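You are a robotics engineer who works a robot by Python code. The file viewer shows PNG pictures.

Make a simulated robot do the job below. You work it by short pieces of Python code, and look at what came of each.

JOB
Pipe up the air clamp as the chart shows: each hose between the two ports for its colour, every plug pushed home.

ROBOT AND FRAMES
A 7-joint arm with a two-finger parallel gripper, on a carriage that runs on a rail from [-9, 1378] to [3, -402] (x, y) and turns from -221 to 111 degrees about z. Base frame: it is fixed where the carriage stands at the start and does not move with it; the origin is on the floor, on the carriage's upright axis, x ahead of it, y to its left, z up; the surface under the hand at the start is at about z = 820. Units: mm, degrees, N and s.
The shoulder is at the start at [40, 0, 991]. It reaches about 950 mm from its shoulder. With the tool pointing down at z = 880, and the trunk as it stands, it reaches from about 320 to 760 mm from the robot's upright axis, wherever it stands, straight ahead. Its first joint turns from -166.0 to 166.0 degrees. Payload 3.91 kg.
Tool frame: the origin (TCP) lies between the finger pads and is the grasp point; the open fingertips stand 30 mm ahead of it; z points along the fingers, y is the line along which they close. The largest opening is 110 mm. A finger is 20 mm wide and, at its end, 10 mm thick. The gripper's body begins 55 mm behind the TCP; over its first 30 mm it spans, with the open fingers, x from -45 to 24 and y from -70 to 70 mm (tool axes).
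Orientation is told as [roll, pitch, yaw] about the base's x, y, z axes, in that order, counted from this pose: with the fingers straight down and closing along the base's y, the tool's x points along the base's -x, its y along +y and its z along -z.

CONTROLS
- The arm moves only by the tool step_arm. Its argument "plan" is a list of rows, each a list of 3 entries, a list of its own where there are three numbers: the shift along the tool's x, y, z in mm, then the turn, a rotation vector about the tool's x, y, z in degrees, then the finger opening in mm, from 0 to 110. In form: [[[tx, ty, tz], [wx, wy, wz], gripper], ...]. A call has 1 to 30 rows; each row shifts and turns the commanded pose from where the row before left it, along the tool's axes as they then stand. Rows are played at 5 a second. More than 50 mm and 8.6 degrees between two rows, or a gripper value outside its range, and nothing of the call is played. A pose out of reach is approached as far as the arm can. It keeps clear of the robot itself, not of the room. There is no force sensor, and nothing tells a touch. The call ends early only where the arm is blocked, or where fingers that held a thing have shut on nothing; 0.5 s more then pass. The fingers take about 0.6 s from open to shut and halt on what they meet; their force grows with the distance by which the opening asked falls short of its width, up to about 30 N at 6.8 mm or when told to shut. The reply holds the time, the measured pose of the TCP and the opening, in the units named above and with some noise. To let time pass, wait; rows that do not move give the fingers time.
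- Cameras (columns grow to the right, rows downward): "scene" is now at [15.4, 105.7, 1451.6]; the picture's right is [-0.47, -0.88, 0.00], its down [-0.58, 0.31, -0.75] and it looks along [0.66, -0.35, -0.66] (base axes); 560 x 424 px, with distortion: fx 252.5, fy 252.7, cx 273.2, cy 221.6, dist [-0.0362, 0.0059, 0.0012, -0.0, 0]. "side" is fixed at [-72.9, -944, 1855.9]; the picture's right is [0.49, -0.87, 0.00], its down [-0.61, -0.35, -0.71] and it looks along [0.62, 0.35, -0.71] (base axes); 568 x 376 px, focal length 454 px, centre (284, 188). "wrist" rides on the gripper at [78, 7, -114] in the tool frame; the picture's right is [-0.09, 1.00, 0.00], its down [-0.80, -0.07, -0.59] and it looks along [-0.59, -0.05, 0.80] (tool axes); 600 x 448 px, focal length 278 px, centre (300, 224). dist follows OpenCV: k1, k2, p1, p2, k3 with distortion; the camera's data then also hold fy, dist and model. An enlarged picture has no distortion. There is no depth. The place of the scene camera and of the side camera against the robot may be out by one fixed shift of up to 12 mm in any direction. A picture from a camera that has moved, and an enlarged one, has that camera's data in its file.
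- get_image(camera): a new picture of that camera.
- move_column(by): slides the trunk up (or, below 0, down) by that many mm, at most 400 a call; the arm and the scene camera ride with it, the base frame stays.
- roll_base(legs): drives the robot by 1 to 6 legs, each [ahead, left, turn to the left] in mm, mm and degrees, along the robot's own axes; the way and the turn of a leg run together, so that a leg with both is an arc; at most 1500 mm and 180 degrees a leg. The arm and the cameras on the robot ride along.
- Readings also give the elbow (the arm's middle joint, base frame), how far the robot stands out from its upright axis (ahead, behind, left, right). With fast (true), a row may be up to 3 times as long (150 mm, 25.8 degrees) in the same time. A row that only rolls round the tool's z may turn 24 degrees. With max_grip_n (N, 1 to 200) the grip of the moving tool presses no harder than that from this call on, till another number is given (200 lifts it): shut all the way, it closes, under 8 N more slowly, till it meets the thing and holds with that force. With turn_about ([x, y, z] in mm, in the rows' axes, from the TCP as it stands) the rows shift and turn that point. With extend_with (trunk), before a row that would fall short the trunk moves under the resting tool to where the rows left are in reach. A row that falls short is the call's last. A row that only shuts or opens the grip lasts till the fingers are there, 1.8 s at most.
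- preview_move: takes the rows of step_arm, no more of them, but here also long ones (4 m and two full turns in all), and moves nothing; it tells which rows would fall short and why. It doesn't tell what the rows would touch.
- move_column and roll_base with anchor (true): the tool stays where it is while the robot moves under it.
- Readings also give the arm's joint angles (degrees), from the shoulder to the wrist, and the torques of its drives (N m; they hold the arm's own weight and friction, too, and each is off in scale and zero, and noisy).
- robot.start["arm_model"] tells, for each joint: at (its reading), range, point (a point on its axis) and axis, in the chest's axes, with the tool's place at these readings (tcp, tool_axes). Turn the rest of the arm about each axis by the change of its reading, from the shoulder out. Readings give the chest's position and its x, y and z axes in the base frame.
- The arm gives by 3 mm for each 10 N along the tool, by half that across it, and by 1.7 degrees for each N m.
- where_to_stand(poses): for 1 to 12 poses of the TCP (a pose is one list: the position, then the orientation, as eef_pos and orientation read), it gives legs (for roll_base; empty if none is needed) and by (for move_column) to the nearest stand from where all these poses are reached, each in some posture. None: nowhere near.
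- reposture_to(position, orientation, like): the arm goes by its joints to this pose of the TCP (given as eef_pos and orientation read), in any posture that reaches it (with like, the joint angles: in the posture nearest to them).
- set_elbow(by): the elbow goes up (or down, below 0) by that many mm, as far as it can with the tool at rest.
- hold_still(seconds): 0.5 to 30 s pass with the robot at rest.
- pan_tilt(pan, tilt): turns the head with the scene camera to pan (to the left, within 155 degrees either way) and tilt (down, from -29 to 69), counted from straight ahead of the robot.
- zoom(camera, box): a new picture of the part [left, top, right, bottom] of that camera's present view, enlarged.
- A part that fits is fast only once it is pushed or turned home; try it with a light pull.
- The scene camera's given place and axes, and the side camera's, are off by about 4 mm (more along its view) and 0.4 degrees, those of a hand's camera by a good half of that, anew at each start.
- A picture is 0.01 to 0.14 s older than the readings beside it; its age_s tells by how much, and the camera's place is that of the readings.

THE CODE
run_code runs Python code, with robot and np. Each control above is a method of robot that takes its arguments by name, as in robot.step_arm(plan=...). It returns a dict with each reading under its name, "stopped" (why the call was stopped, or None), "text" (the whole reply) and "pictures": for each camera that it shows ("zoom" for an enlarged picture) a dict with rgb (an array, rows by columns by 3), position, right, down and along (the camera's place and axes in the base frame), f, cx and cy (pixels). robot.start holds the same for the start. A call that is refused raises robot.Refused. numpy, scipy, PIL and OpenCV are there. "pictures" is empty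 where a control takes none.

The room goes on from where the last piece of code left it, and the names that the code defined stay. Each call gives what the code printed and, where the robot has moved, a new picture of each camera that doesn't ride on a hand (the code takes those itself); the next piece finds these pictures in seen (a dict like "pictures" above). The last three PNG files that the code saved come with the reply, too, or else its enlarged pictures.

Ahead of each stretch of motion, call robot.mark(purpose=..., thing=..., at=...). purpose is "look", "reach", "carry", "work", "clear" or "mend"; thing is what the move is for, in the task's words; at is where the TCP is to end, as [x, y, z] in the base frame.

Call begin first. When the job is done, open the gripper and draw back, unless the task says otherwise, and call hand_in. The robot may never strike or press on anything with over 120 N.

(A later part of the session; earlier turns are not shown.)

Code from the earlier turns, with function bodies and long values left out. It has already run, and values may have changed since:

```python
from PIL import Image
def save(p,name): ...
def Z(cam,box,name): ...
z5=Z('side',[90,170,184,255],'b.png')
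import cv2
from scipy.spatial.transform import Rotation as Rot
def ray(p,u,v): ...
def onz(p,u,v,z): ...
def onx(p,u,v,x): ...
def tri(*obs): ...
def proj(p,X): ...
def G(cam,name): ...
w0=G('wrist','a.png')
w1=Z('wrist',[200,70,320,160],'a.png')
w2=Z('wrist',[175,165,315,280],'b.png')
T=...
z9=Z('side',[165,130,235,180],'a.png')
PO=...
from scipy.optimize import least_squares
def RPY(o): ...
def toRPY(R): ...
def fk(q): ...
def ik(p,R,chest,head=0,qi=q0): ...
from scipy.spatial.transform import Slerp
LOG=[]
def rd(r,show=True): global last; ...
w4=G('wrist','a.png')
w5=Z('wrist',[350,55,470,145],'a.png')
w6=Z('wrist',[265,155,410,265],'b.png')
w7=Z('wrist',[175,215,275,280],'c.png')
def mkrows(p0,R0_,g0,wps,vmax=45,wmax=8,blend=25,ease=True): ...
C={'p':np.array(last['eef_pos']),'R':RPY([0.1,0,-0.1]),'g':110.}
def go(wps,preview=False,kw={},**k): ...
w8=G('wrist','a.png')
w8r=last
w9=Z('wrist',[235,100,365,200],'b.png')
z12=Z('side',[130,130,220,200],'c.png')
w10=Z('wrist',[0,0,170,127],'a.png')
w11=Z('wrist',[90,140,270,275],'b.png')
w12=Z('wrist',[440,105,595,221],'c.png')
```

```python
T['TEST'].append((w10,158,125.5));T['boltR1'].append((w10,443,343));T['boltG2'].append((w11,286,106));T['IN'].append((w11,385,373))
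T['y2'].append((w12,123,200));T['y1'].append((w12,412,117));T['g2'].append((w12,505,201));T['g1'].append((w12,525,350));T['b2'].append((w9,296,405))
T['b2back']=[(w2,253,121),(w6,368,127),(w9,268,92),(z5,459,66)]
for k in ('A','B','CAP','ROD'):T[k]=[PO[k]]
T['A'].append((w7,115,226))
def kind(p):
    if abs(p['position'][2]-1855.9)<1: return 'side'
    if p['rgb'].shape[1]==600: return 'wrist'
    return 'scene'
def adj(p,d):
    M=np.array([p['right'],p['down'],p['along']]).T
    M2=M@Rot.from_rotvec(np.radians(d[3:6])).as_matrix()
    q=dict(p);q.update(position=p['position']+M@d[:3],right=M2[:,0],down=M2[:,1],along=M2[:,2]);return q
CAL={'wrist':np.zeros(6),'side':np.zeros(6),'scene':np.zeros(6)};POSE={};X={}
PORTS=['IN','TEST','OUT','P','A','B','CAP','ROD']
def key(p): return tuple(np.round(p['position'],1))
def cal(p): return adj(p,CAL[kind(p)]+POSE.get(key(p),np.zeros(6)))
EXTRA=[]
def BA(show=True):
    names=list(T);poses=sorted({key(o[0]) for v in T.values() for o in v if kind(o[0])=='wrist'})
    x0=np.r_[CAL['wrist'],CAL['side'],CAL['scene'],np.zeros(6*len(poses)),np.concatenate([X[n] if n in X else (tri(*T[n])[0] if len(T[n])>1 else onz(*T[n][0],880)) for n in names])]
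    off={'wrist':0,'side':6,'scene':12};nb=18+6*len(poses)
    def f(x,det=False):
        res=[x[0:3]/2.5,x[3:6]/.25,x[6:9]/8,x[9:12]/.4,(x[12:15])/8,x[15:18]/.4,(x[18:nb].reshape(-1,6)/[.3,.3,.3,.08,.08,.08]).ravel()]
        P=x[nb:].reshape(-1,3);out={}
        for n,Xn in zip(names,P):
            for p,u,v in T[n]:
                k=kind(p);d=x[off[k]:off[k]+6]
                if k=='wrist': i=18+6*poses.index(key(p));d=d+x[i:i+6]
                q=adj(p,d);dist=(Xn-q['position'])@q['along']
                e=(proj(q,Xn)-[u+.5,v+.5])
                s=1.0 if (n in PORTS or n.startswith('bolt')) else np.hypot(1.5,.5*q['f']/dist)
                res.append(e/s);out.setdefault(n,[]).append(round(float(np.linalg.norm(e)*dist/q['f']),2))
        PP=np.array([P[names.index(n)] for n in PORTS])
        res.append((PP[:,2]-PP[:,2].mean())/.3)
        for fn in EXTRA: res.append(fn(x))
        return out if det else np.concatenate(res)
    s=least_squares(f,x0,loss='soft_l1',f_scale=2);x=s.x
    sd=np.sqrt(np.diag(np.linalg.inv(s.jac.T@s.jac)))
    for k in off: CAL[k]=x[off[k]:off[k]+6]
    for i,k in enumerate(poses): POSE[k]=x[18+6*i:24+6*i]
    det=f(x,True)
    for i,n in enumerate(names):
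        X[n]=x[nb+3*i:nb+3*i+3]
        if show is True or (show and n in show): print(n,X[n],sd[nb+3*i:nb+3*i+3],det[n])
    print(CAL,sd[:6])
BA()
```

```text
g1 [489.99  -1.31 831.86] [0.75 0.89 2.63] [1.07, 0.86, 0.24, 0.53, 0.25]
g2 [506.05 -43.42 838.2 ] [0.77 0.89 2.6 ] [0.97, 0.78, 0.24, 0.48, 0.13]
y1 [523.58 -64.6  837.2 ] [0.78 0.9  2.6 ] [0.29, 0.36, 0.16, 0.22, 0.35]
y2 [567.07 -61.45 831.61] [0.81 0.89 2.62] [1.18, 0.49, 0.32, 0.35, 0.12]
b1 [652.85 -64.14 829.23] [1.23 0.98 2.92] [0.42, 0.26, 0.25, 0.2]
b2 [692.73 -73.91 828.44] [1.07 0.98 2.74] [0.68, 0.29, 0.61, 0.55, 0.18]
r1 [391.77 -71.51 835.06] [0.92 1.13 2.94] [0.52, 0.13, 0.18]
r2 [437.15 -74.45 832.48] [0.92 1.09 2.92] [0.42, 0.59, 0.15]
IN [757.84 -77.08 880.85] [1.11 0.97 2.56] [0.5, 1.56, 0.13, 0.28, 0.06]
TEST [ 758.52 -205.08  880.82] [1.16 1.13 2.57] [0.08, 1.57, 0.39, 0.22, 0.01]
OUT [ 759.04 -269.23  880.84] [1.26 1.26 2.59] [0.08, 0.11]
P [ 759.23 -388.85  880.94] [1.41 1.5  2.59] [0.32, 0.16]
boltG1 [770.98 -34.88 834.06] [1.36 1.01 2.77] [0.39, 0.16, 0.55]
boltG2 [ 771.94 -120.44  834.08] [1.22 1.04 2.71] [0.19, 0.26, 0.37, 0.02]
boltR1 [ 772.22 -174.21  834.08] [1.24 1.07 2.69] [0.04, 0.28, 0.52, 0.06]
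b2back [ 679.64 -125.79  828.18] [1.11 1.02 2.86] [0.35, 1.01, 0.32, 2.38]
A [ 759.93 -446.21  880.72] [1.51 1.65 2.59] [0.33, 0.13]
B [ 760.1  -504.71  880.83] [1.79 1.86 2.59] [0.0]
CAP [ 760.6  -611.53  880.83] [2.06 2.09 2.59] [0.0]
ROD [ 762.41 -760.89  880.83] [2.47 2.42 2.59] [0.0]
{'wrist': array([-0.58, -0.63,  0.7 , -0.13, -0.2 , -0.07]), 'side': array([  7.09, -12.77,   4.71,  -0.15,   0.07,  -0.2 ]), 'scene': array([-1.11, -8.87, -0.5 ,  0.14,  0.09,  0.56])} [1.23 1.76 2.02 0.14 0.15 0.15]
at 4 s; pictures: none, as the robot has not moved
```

```python
def toolcam(p,r):
    R=RPY(r['orientation']);q=dict(p)
    q.update(position=R.T@(p['position']-r['eef_pos']),right=R.T@p['right'],down=R.T@p['down'],along=R.T@p['along']);return q
tc=[toolcam(w0,robot.start),toolcam(w4,LOG[0]),toolcam(w8,w8r)]
for q in tc: print(q['position'],q['right']*1000,q['down']*1000,q['along']*1000)
TC={k:np.mean([q[k] for q in tc],0) for k in ('position','right','down','along')}
def intool(p,c=True):
    q=dict(p);q.update(TC);return adj(q,CAL['wrist']) if c else q
def mark_pts(p,q,pts,name,box=None,sc=2):
    im=cv2.resize(p['rgb'],None,fx=sc,fy=sc,interpolation=cv2.INTER_CUBIC)
    for P in pts:
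        u,v=proj(q,P)*sc-.5;cv2.circle(im,(int(round(u)),int(round(v))),2,(255,0,0),-1)
    if box: im=im[box[1]*sc:box[3]*sc,box[0]*sc:box[2]*sc]
    Image.fromarray(im).save(name)
mark_pts(w2,intool(w2),[(x,-55,z) for x in(10,-10) for z in (30,20,10)],'a.png',[0,0,300,300],3)
mark_pts(w6,intool(w6),[(x,55,z) for x in(10,-10) for z in (30,20,10)],'b.png',[400,0,600,250],3)
mark_pts(w9,intool(w9),[(x,y,z) for x in(10,-10) for y in (15.9,-15.9) for z in (30,20,10)],'c.png',[0,250,600,448],2)
```

```text
[  77.      6.   -113.69] [-89.4  996.     1.44] [-800.9   -70.96 -594.52] [-592.    -54.3   804.11]
[  76.62    6.93 -113.68] [-88.82 996.03  -1.92] [-801.17  -72.63 -593.96] [-591.77  -51.24  804.43]
[  77.56    7.01 -112.91] [-88.34 996.13  -1.34] [-801.54  -71.89 -593.48] [-591.38  -51.46  804.79]
at 4 s; pictures: a.png, b.png, c.png
```

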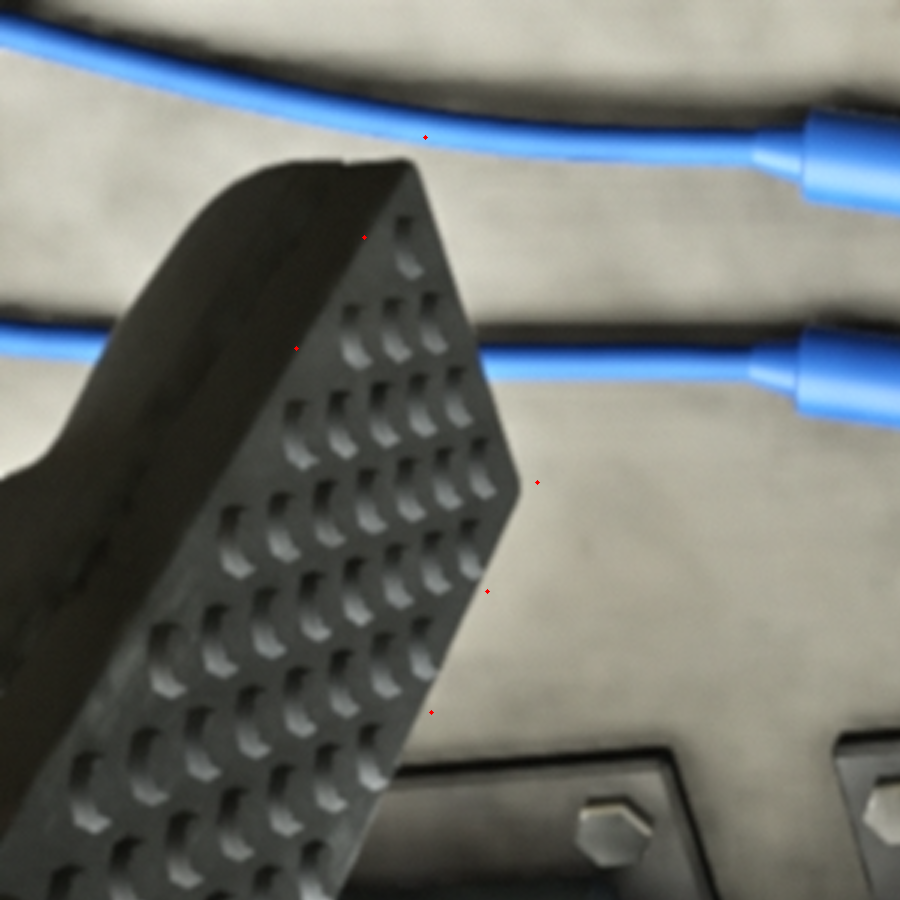

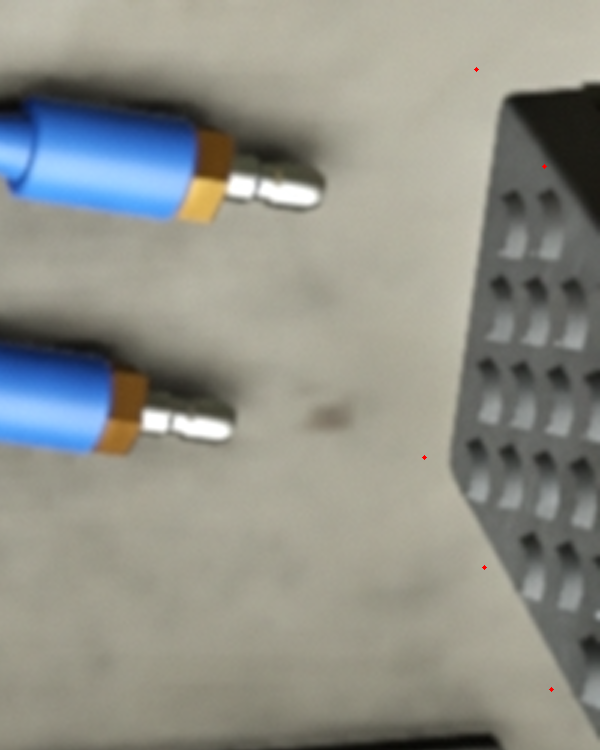

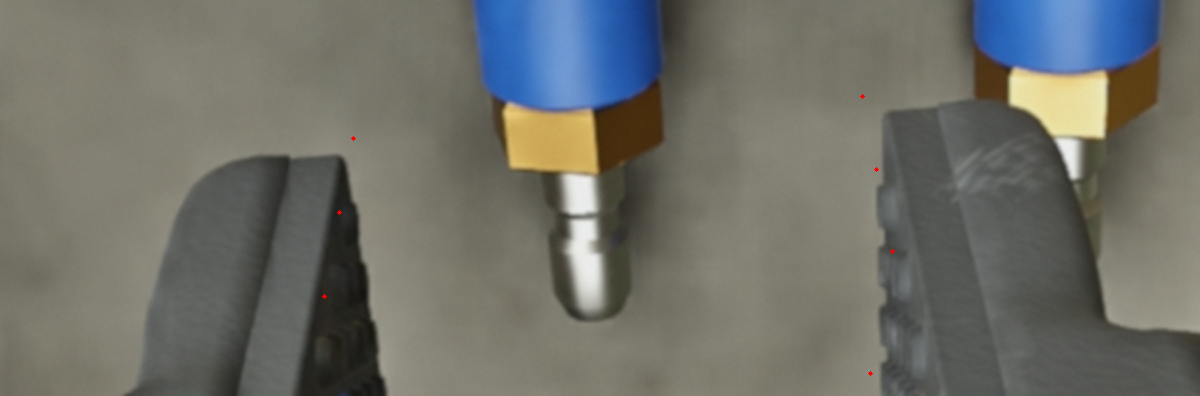

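```python
def sh(q,d): q=dict(q);q['position']=q['position']+d;return q
for wv in (31.8,31,30):
    d=np.array([0,(110-wv)/2,0])
    print(wv,tri((sh(intool(w2),d),137.5,53.5),(intool(w9),171,328)),tri((sh(intool(w6),-d),568,32),(intool(w9),442.5,305.5)))
# side camera: finger corners
Rt=RPY(last['orientation']);pt=np.array(last['eef_pos'])
mark_pts(z12,cal(z12),[pt+Rt@np.array([x,y,z]) for x in(10,-10) for y in (-16.5,16.5) for z in (30,)],'a.png',[170,140,320,290],5)
q=cal(w9)
P=np.array([onz(q,*a,828.3) for a in [(296,405),(268,92),(227,152),(322,141),(243,290),(331,283)]]);print(P,np.linalg.norm(np.diff(P,axis=0),axis=1))
# plate foot = table
print(tri((cal(w10),562,375),(cal(z9),290,337)),tri((cal(w11),322,27),(cal(z9),233,314)))
```

```text
31.8 (array([  8.98, -16.76,  29.73]), array([0.01, 0.01])) (array([ 8.77, 17.24, 29.94]), array([0.13, 0.13]))
31 (array([  8.28, -17.  ,  31.18]), array([0.01, 0.01])) (array([ 8.07, 17.35, 31.39]), array([0.14, 0.14]))
30 (array([  7.41, -17.29,  33.  ]), array([0.01, 0.01])) (array([ 7.2 , 17.5 , 33.21]), array([0.14, 0.14]))
[[ 692.96  -73.78  828.3 ]
 [ 679.43 -125.72  828.3 ]
 [ 688.47 -119.29  828.3 ]
 [ 674.09 -116.15  828.3 ]
 [ 694.15  -97.09  828.3 ]
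 [ 680.03  -93.57  828.3 ]] [53.68 11.09 14.72 27.68 14.56]
(array([ 762.33, -162.01,  821.64]), array([0.04, 0.04])) (array([ 761.52, -130.74,  821.43]), array([0.28, 0.28]))
at 4 s; pictures: a.png
```

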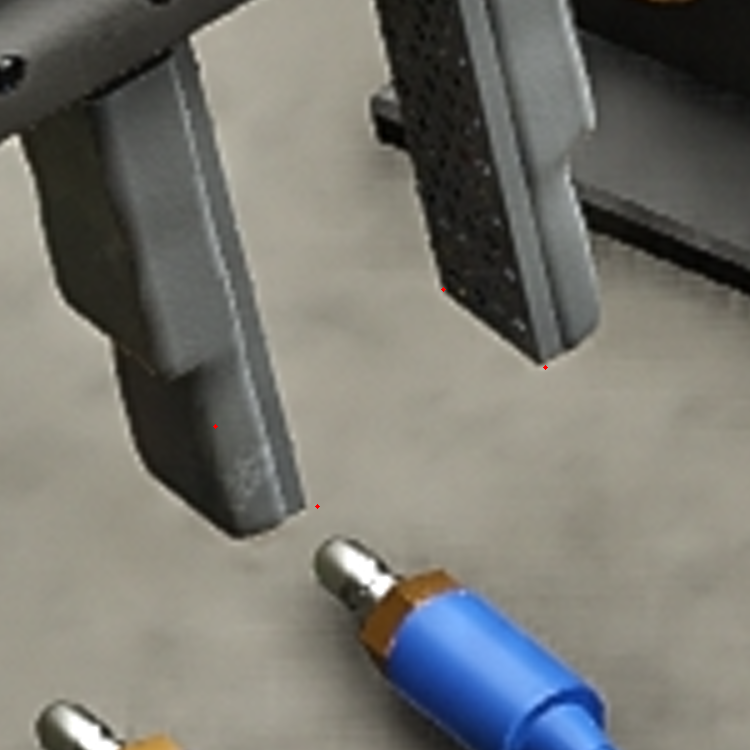

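```python
def fcon(x):
    d=np.array([0,(110-31.8)/2,0]);o=[]
    def it(p): q=dict(p);q.update(TC);return adj(q,x[:6])
    a=tri((sh(it(w2),d),137.5,53.5),(it(w9),171,328))[0];b=tri((sh(it(w6),-d),568,32),(it(w9),442.5,305.5))[0]
    return np.array([(a[1]+b[1])/2/.3,((a[2]+b[2])/2-29.9)/.7,((a[0]+b[0])/2-9.1)/.6])
EXTRA.append(fcon)
C['p']=C['p']+[1.0,.6,1.5];C['R']=RPY([0,0,76.1])
go([([684.3,-106.7,885],RPY([0,0,75.4]),30),([684.3,-106.7,852.7],RPY([0,0,75.4]),30)],vmax=22,blend=10)
w13=Z('wrist',[235,125,365,235],'a.png')
z13=Z('side',[145,160,205,200],'b.png')
```

```text
t 5.6 pos [683.9, -106.9, 850.6] ori [0.2, 0.0, 75.1] w 31.8 stop None 
  q [-2.2, 52.6, 16.7, 67.4, -14.9, 62.1, -55.7] tau [-0.57, -28.34, 1.86, -5.68, 0.04, -0.03, -0.04] chest [0.9, -231.2, 990.6]
  rows 4 err [-0.4 -0.2 -2.1] [ 0.05  0.19 -0.3 ]
at 6 s; pictures: scene, side, a.png, b.png
```

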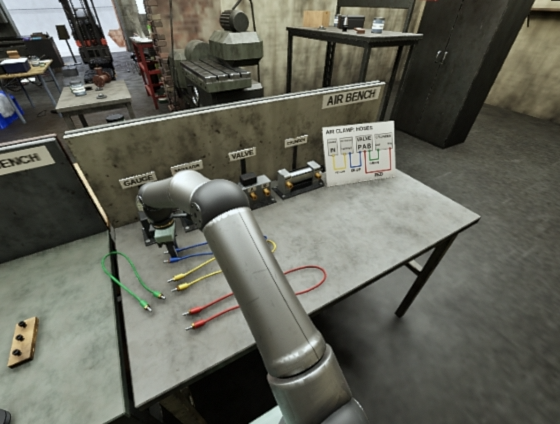

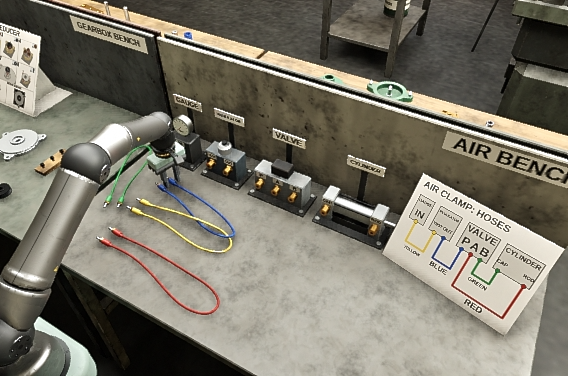

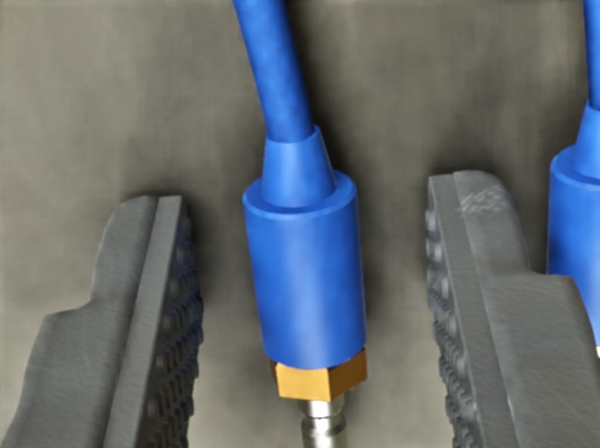

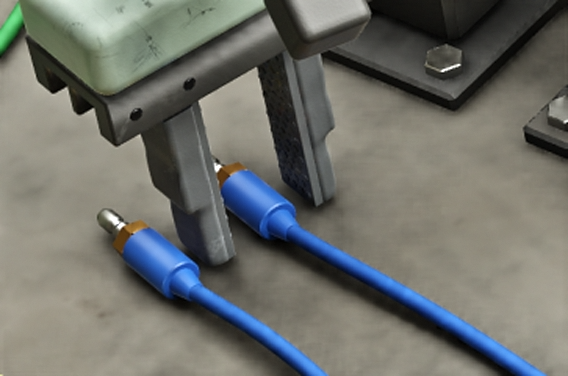

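```python
def grip(g,**kw):
    r=rd(robot.step_arm(plan=[[[0,0,0],[0,0,0],g]],**kw));C['g']=g;return r
grip(0)
robot.mark(purpose='carry',thing='blue hose plug to valve port P',at=[714,-389,903])
YB=0.39
go([([684,-112,915],RPY([0,0,72]),0),([690,-370,925],RPY([0,0,5]),0),([713,-389,903],RPY([0,0,YB]),0)],vmax=36,wmax=7)
w14=G('wrist','a.png')
w15=Z('wrist',[245,150,375,270],'b.png')
z14=Z('side',[215,160,290,210],'c.png')
```

```text
t 6.1 pos [683.9, -106.9, 850.5] ori [0.2, 0.0, 75.1] w 13.6 stop None 
  q [-2.2, 52.6, 16.7, 67.4, -14.9, 62.1, -55.7] tau [-0.4, -28.4, 1.77, -5.55, 0.08, 0.07, 0.0] chest [0.9, -231.2, 990.6]
t 9.4 pos [711.0, -389.8, 900.7] ori [-0.1, -0.2, 0.1] w 13.6 stop None 
  q [13.2, 54.7, 0.4, 53.0, -0.4, 72.1, -13.2] tau [-0.55, -30.13, 0.02, -6.09, -0.01, -0.01, -0.05] chest [0.8, -231.1, 990.6]
  rows 14 err [-2.  -0.8 -2.3] [-0.1  -0.2  -0.29]
at 9 s; pictures: scene, side, a.png, b.png, c.png
```

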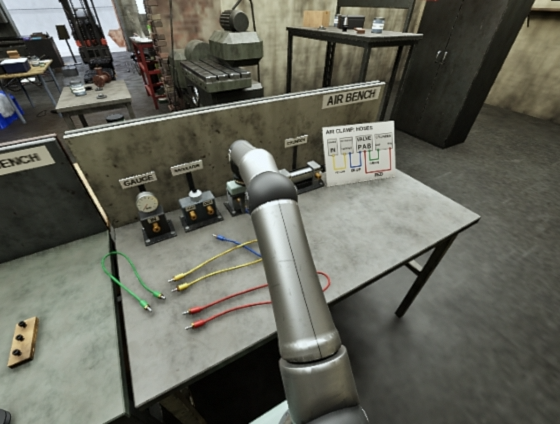

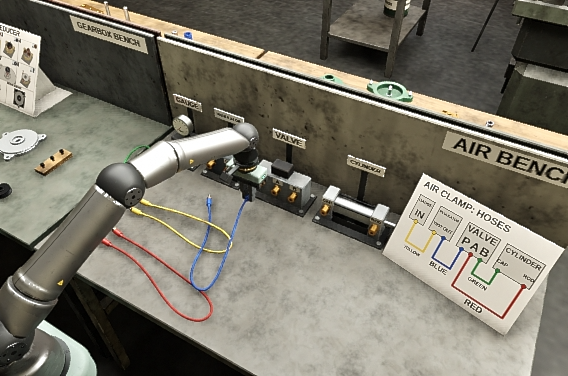

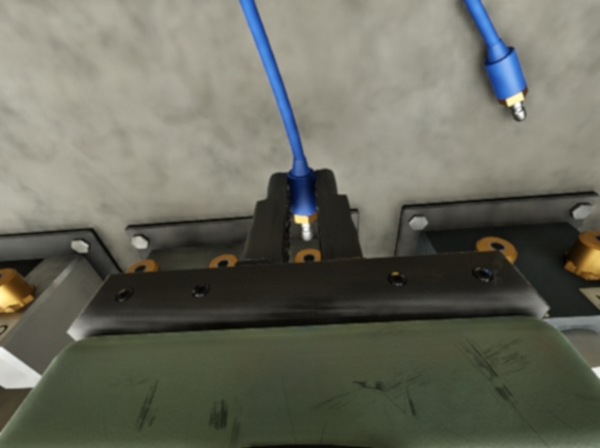

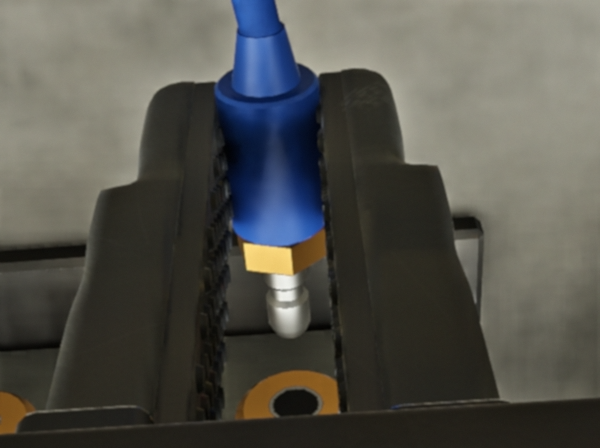

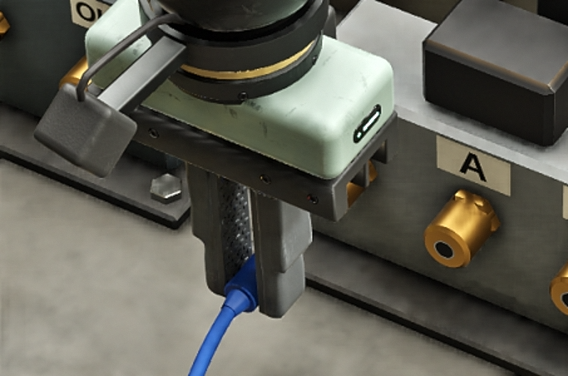

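```python
w15r=last
PROF=[(0,2.2),(3,3.5),(7.5,3.5),(16,3.5),(22,7.5),(46,7.5),(54,3.7)]
def circ(c,a,r,n=48):
    a=a/np.linalg.norm(a);u=np.cross(a,[0,0,1.]);u/=np.linalg.norm(u);v=np.cross(a,u);t=np.linspace(0,2*np.pi,n,endpoint=False)
    return c+r*(np.outer(np.cos(t),u)+np.outer(np.sin(t),v))
def projs(q,P):
    d=P-q['position'];z=d@q['along'];return np.c_[q['cx']+q['f']*(d@q['right'])/z,q['cy']+q['f']*(d@q['down'])/z]
def overlay(q,tip,a,sc=3,pad=25,extra=[],gam=.7):
    im=cv2.resize((255*(q['rgb']/255.)**gam).astype(np.uint8),None,fx=sc,fy=sc,interpolation=cv2.INTER_CUBIC);al=[]
    a=np.array(a,float);a/=np.linalg.norm(a)
    for P in [circ(np.array(tip)-s*a,a,r) for s,r in PROF]+extra:
        uv=projs(q,P)*sc-.5;al.append(uv)
        for u,v in uv: cv2.circle(im,(int(round(u)),int(round(v))),1,(255,0,255),-1)
    al=np.vstack(al);lo=np.maximum(al.min(0)-pad*sc,0).astype(int);hi=(al.max(0)+pad*sc).astype(int)
    return im[lo[1]:hi[1],lo[0]:hi[0]]
def hcat(ims,name):
    h=max(i.shape[0] for i in ims);Image.fromarray(np.hstack([np.pad(i,((0,h-i.shape[0]),(0,4),(0,0))) for i in ims])).save(name)
def dirv(yaw,pitch=0):
    y,p=np.radians([yaw,pitch]);return np.array([np.cos(y)*np.cos(p),np.sin(y)*np.cos(p),np.sin(p)])
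T['b2back']=[(w2,253,121),(w6,368,127),(w9,268,89),(w13,292,134),(z13,291,232)]
T['g2back']=[(w12,186,361),(w1,398,272),(w5,371,273)]
T['P'].append((w15,295.5,403));T['A'].append((z14,444,250))
BA(['P','A','b2','b2back','g2','g2back'])
print(np.linalg.norm(X['b2']-X['b2back']),np.linalg.norm(X['g2']-X['g2back']))
hcat([overlay(cal(w12),X['g2'],X['g2']-X['g2back'])],'a.png')
hcat([overlay(cal(w9),X['b2'],X['b2']-X['b2back']),overlay(cal(w13),X['b2'],X['b2']-X['b2back']),overlay(intool(w15),[-34,0,22.3],[-1,0,0])],'b.png')
```

```text
g2 [506.39 -43.55 838.17] [0.54 0.56 1.02] [1.03, 0.76, 0.22, 0.42, 0.11]
b2 [693.11 -73.72 828.5 ] [0.73 0.68 1.34] [0.79, 0.34, 0.61, 0.54, 0.22]
P [ 760.13 -388.33  881.16] [0.88 0.51 1.  ] [0.27, 0.31, 0.05]
b2back [ 679.86 -125.75  828.67] [0.58 0.58 1.31] [0.13, 1.04, 0.3, 0.35, 0.46]
A [ 760.96 -445.9   880.87] [0.99 0.67 1.  ] [0.16, 0.15, 0.16]
g2back [552.24 -17.03 827.68] [0.58 0.64 1.15] [0.25, 0.39, 0.61]
{'wrist': array([-0.94, -0.56,  0.87, -0.16, -0.15, -0.14]), 'side': array([  6.97, -13.4 ,   5.56,  -0.13,   0.08,  -0.31]), 'scene': array([-0.81, -9.16, -0.48,  0.14,  0.06,  0.49])} [0.43 0.62 0.6  0.1  0.1  0.11]
53.69530622467003 53.994999980638156
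at 9 s; pictures: a.png, b.png
```

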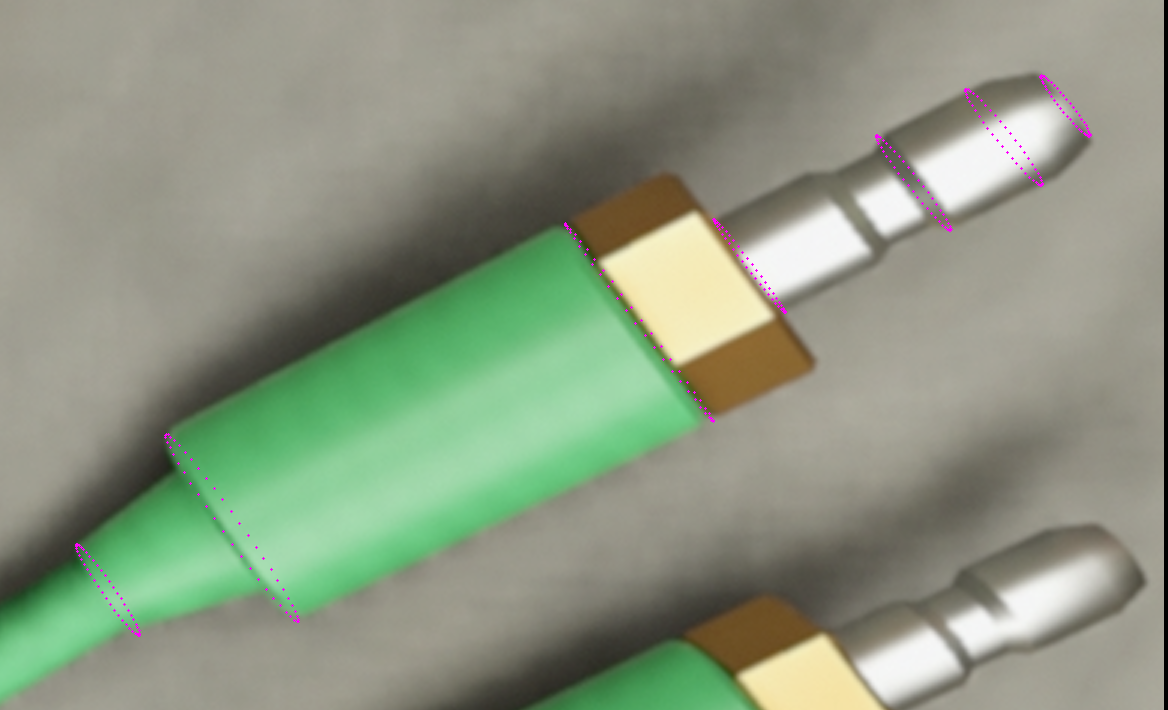

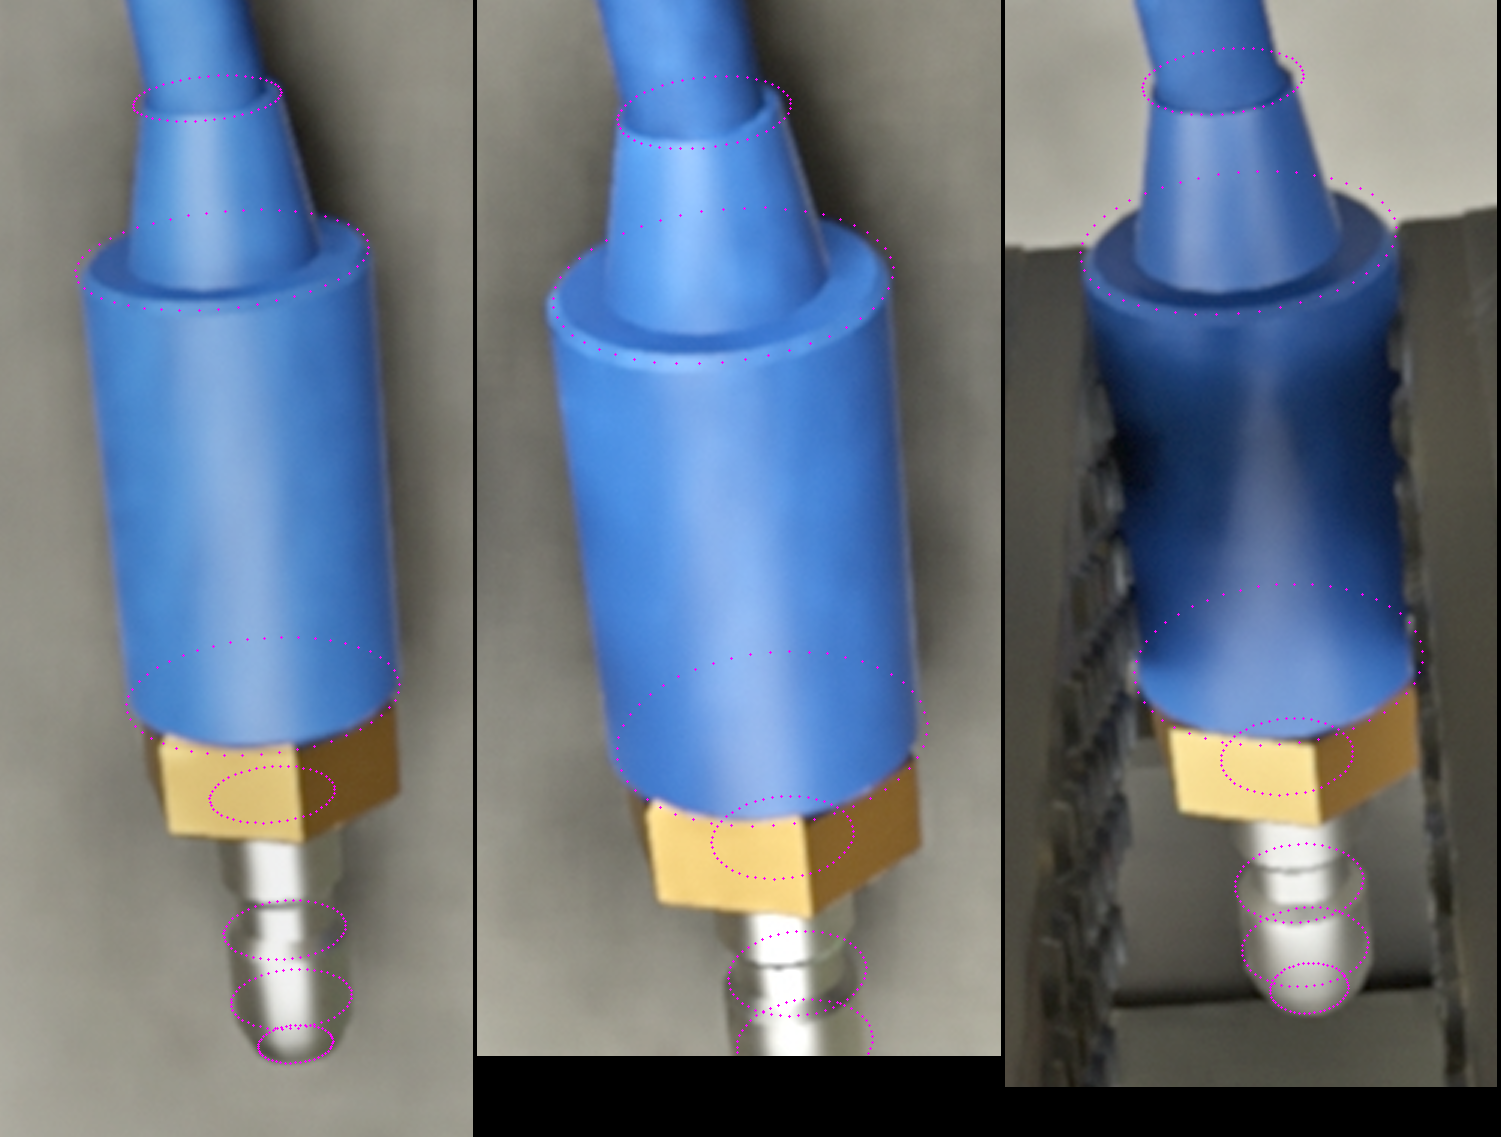

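```python
PROF=[(0,2.2),(2.5,3.5),(7.2,3.5),(22,7.4),(45.6,7.4),(54,3.5)]
C['p']=C['p']+[-1.5,-.7,-2.0];C['R']=RPY([0,-.1,.15])
def tipnow(tt,r=None):
    r=r or last;return np.array(r['eef_pos'])+RPY(r['orientation'])@np.array(tt)
def tcp_for(tip,R,tt): return np.array(tip)-R@np.array(tt)
tt=[-34.2,.15,22.3];Rn=RPY([0,0,YB]);ax=dirv(YB)
robot.mark(purpose='work',thing='push blue plug into valve port P',at=tcp_for(X['P']+16*ax,Rn,tt).tolist())
go([(tcp_for(X['P']-2*ax,Rn,tt),Rn,0)],vmax=8)
print(tipnow(tt)-X['P'])
def portcirc(n): return [circ(X[n],ax,4.2),circ(X[n],ax,10)]
def chk(n,tt,aa=[-1,0,0],name='a.png'):
    p=robot.zoom(camera='wrist',box=[245,150,375,270])['pictures']['zoom']
    q=intool(p);qb=cal(p)
    M=np.array([q['right'],q['down'],q['along']]).T@np.array([qb['right'],qb['down'],qb['along']])
    ex=[(c-qb['position'])@M.T+q['position'] for c in portcirc(n)]
    hcat([overlay(q,tt,aa,extra=ex)],name);return p
w16=chk('P',tt);save(w16,'b.png')
```

```text
t 10.5 pos [723.5, -387.2, 902.9] ori [-0.1, -0.2, 0.2] w 13.6 stop None 
  q [12.9, 57.5, 0.4, 47.2, -0.5, 75.1, -12.9] tau [-0.44, -30.37, 0.04, -6.22, 0.11, 0.17, -0.03] chest [0.9, -231.2, 990.6]
  rows 3 err [-0.44  1.52 -0.56] [-0.1  -0.2  -0.19]
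[-2.36  1.36 -0.44]
at 10 s; pictures: scene, side, a.png, b.png
```

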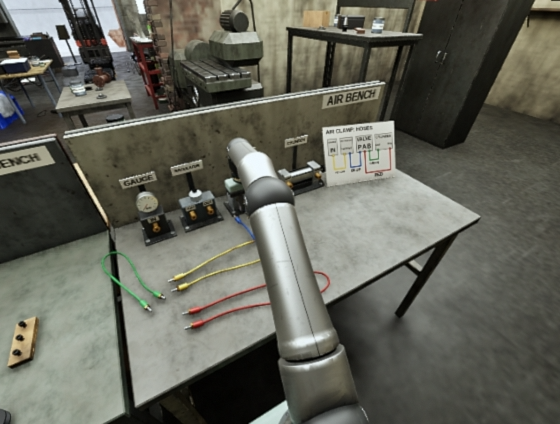

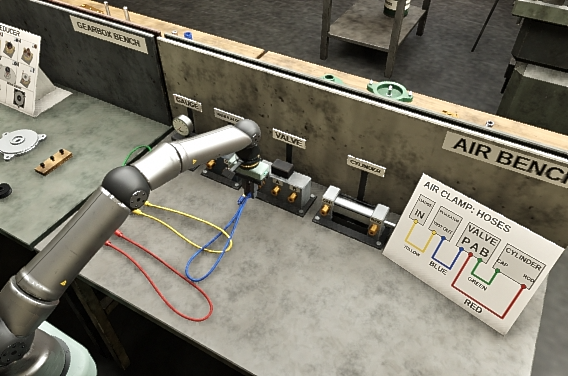

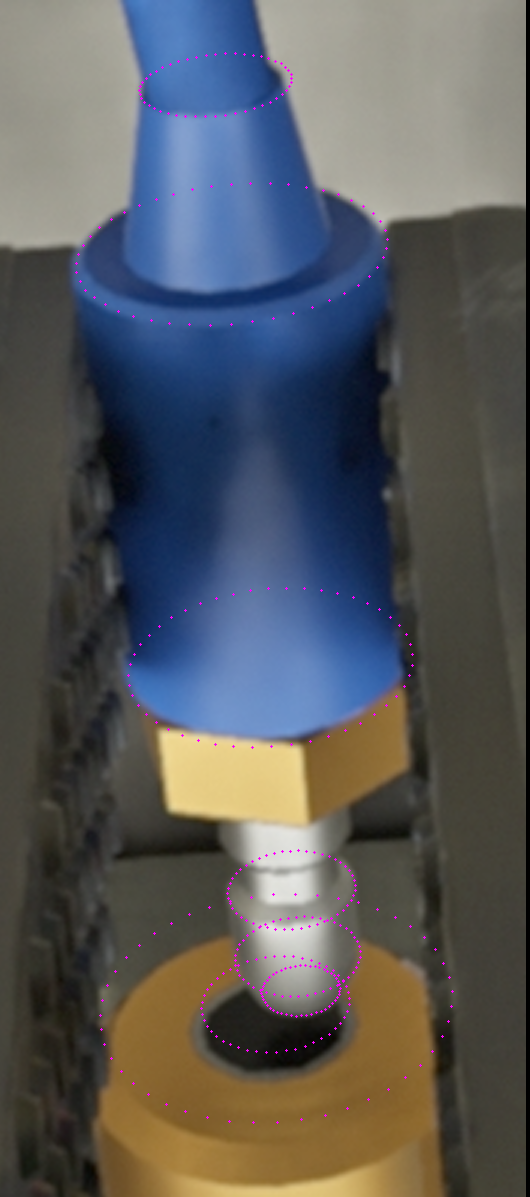

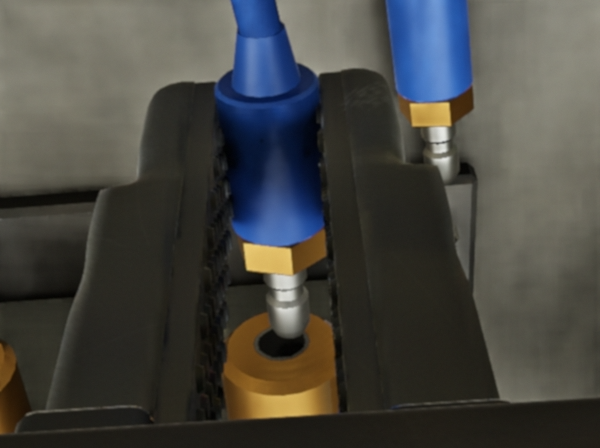

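```python
p0=C['p'].copy()
go([(p0+[1,-1.3,.9],Rn,0),(p0+[0,-1.3,.9]+13*ax,Rn,0)],vmax=3,blend=.5)
print(tipnow(tt)-X['P'])
w17=chk('P',tt);save(w17,'b.png')
z15=Z('side',[215,160,290,210],'c.png')
```

```text
t 14.1 pos [736.8, -389.7, 903.6] ori [0.2, 0.6, 0.3] w 13.6 stop None 
  q [12.8, 62.0, 0.5, 38.2, -0.4, 80.4, -13.0] tau [-0.25, -33.41, -0.17, -7.66, -0.04, -0.84, 0.04] chest [1.0, -231.1, 990.6]
  rows 6 err [-0.14  0.24 -0.76] [ 0.2   0.6  -0.09]
[10.63 -0.97 -0.21]
at 14 s; pictures: scene, side, a.png, b.png, c.png
```

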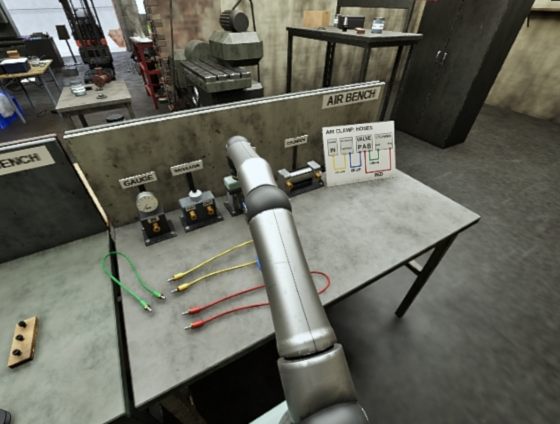

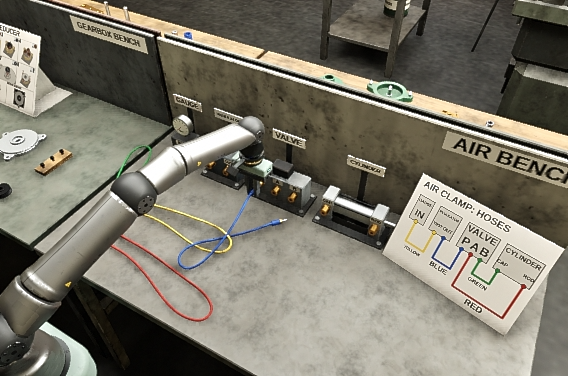

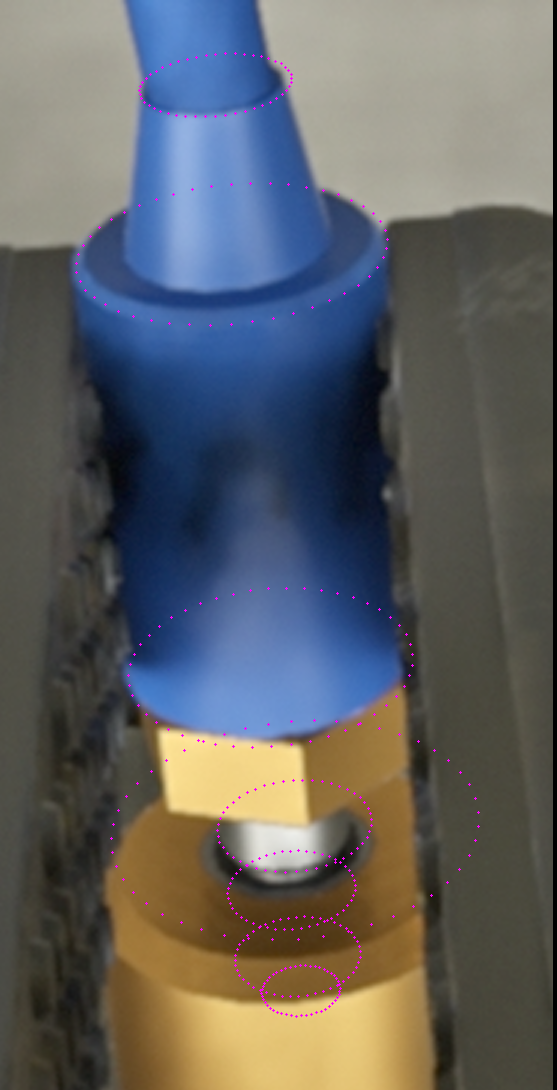

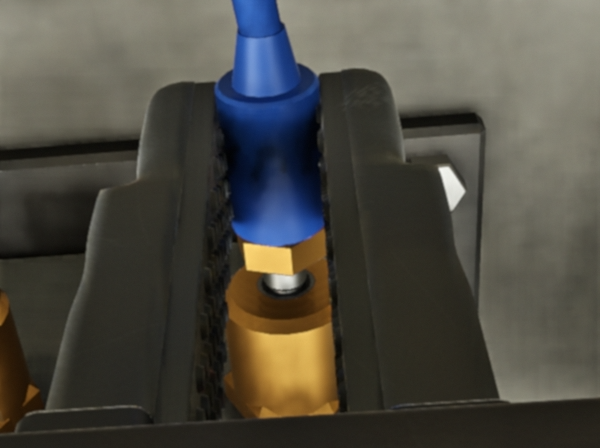

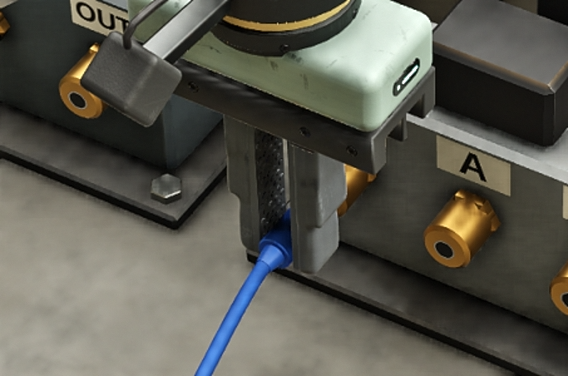

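```python
def depth(p,u,v,tt):
    P=onz(intool(p),u,v,tt[2]);return P[0]-tt[0],P[1]-tt[1]
print(depth(w17,287,283,tt))
go([(C['p']+10*ax,Rn,0)],vmax=3,blend=.5)
print(tipnow(tt)-X['P'])
w18=chk('P',tt);save(w18,'b.png')
z15=Z('side',[215,160,290,210],'c.png')
```

```text
(np.float64(9.977565801373942), np.float64(0.1183555009498111))
t 15.5 pos [742.9, -388.5, 903.7] ori [0.2, 0.9, 0.2] w 13.6 stop None 
  q [12.6, 65.3, 0.5, 31.9, -0.4, 83.8, -12.8] tau [-1.3, -33.47, 0.36, -8.17, 0.3, -2.78, 0.05] chest [-0.1, -232.6, 991.2]
  rows 5 err [-4.03  1.37 -0.66] [ 0.2   0.9  -0.19]
[16.61  0.17 -0.29]
at 16 s; pictures: scene, side, a.png, b.png, c.png
```

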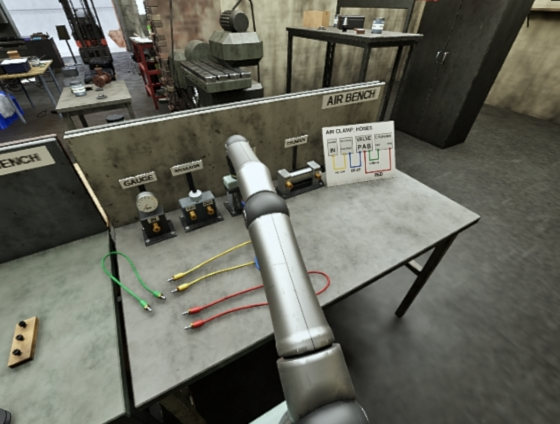

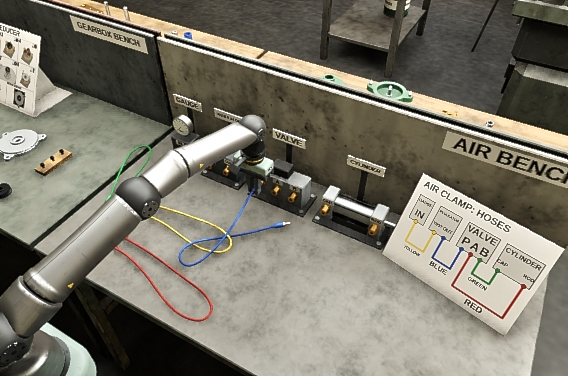

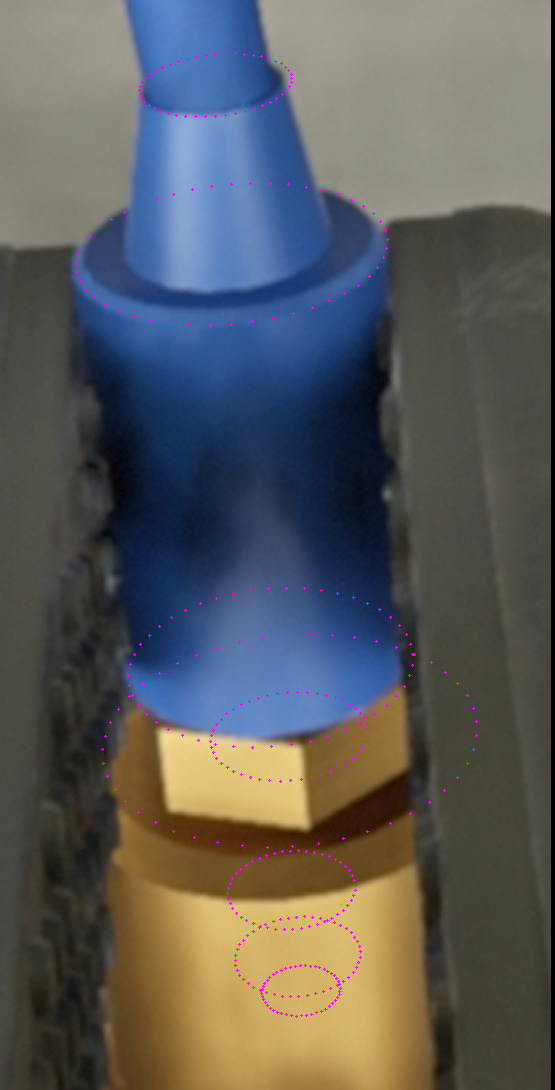

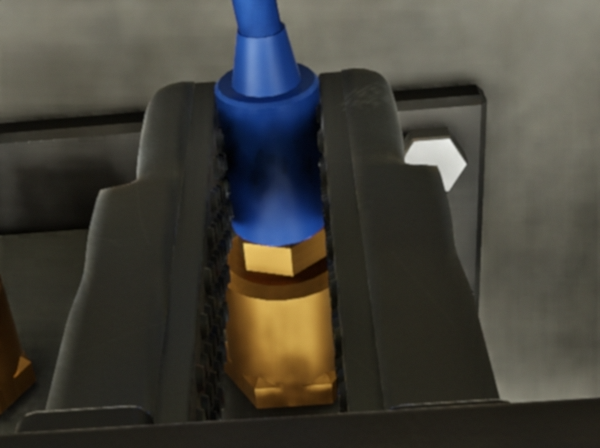

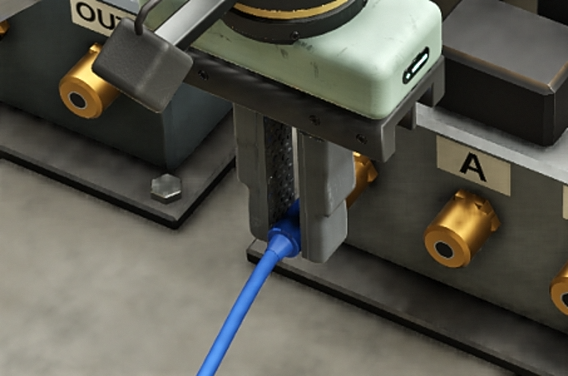

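```python
go([(C['p']+3*ax,Rn,0)],vmax=3)
w19=chk('P',tt)
go([(C['p']-10*ax,Rn,0)],vmax=5)
w20=chk('P',tt)
def crop(p,b=(200,180,370,420),s=3): return cv2.resize(p['rgb'][b[1]:b[3],b[0]:b[2]],None,fx=s,fy=s,interpolation=cv2.INTER_CUBIC)
hcat([crop(w18),crop(w19),crop(w20)],'a.png')
z16=Z('side',[150,170,310,290],'c.png')
```

```text
t 16.0 pos [743.2, -388.5, 903.9] ori [0.3, 1.4, 0.3] w 13.6 stop None 
  q [12.6, 66.6, 0.5, 29.2, -0.5, 85.7, -12.8] tau [-1.97, -35.68, 0.79, -10.01, 0.43, -5.03, 0.07] chest [-0.6, -232.6, 991.2]
  rows 1 err [-6.73  1.35 -0.46] [ 0.29  1.4  -0.09]
t 16.9 pos [742.6, -388.3, 903.2] ori [0.0, 0.0, 0.1] w 13.6 stop None 
  q [12.7, 63.2, 0.5, 35.8, -0.4, 80.9, -12.7] tau [-0.25, -32.58, -0.31, -5.4, -0.03, 1.54, -0.01] chest [2.1, -230.4, 991.6]
  rows 4 err [ 2.66  1.62 -1.16] [ 0.    0.   -0.29]
at 17 s; pictures: scene, side, a.png, c.png
```

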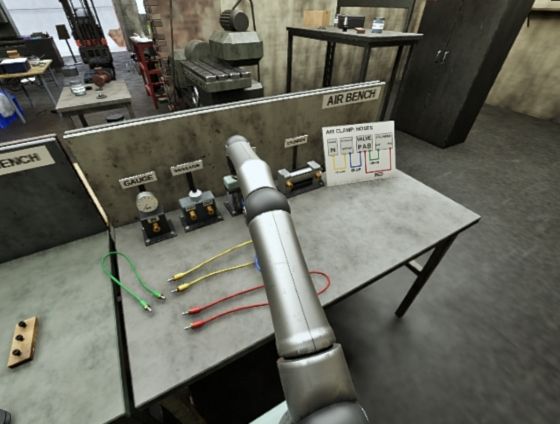

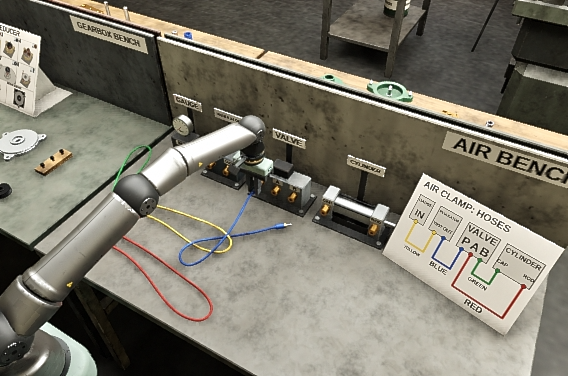

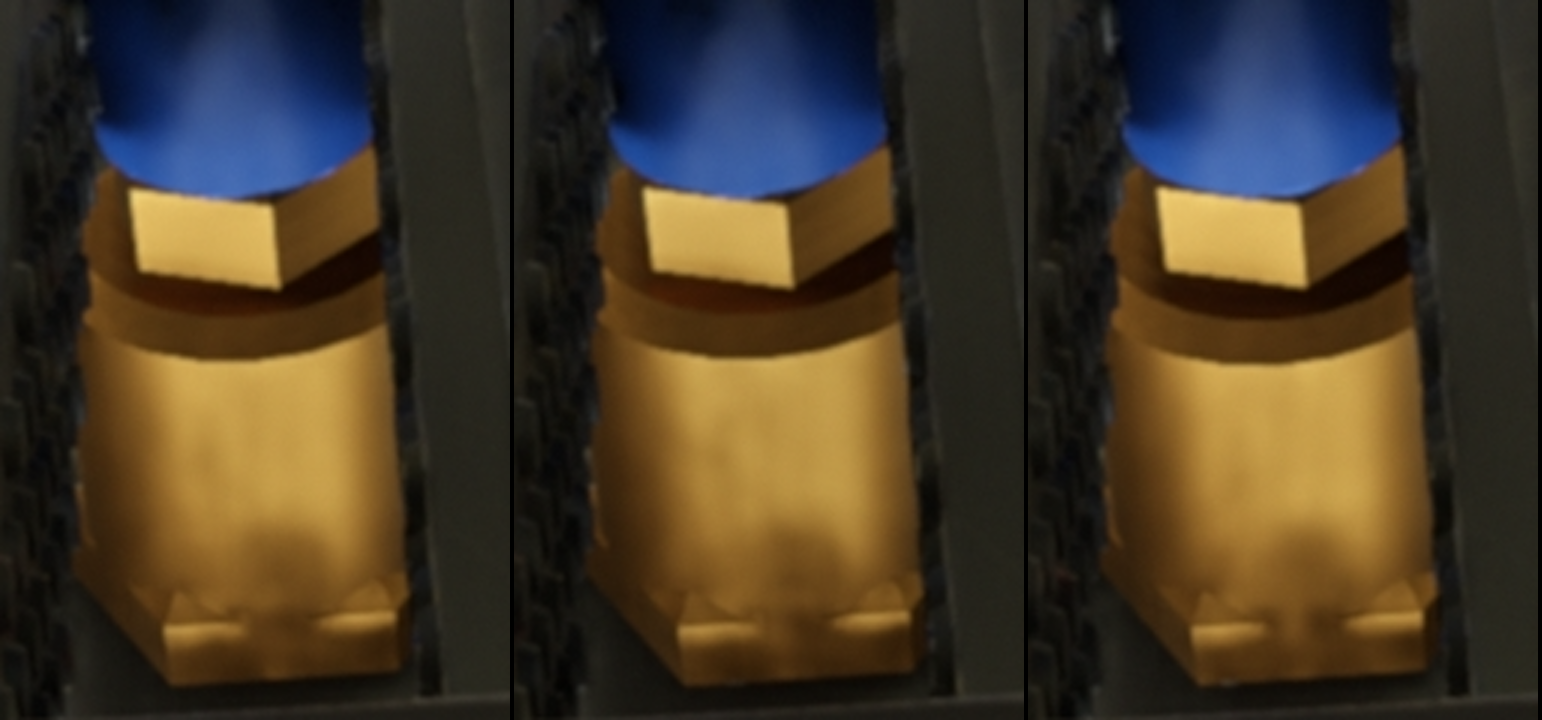

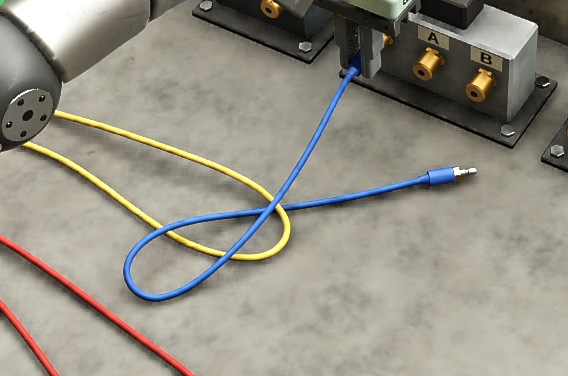

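```python
z17=Z('side',[105,180,180,230],'a.png')
s17=Z('scene',[150,250,240,318],'b.png')
```

```text
at 17 s; pictures: a.png, b.png
```

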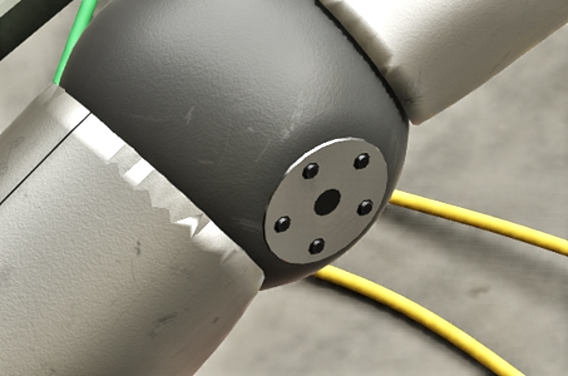

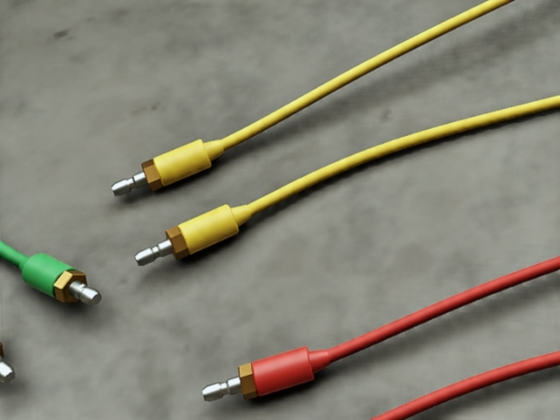

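```python
q=cal(s17)
print('g2',onz(q,96,298,838.2),X['g2'],'r2',onz(q,204,394,832.5),X['r2'])
for nm,a,b,za in [('y2',(113,189),(221,146),831),('y1',(137,259),(249,211),837)]:
    A=onz(q,*a,za);B=onz(q,*b,828);print(nm,A,B,np.linalg.norm(A-B),np.degrees(np.arctan2(*(A-B)[1::-1])))
print('b1',onz(cal(z16),476,171,829),onz(cal(z16),420,181,829))
```

```text
g2 [508.17 -44.05 838.2 ] [506.39 -43.55 838.17] r2 [441.04 -75.49 832.5 ] [437.59 -74.7  832.31]
y2 [571.93 -62.08 831.  ] [ 574.88 -114.9   828.  ] 52.98663783017137 93.19174069392001
y1 [521.   -64.65 837.  ] [ 529.3  -117.21  828.  ] 53.96610347422313 98.97539358512134
b1 [ 718.29 -530.89  829.  ] [ 681.14 -491.14  829.  ]
at 17 s; pictures: none, as the robot has not moved
```

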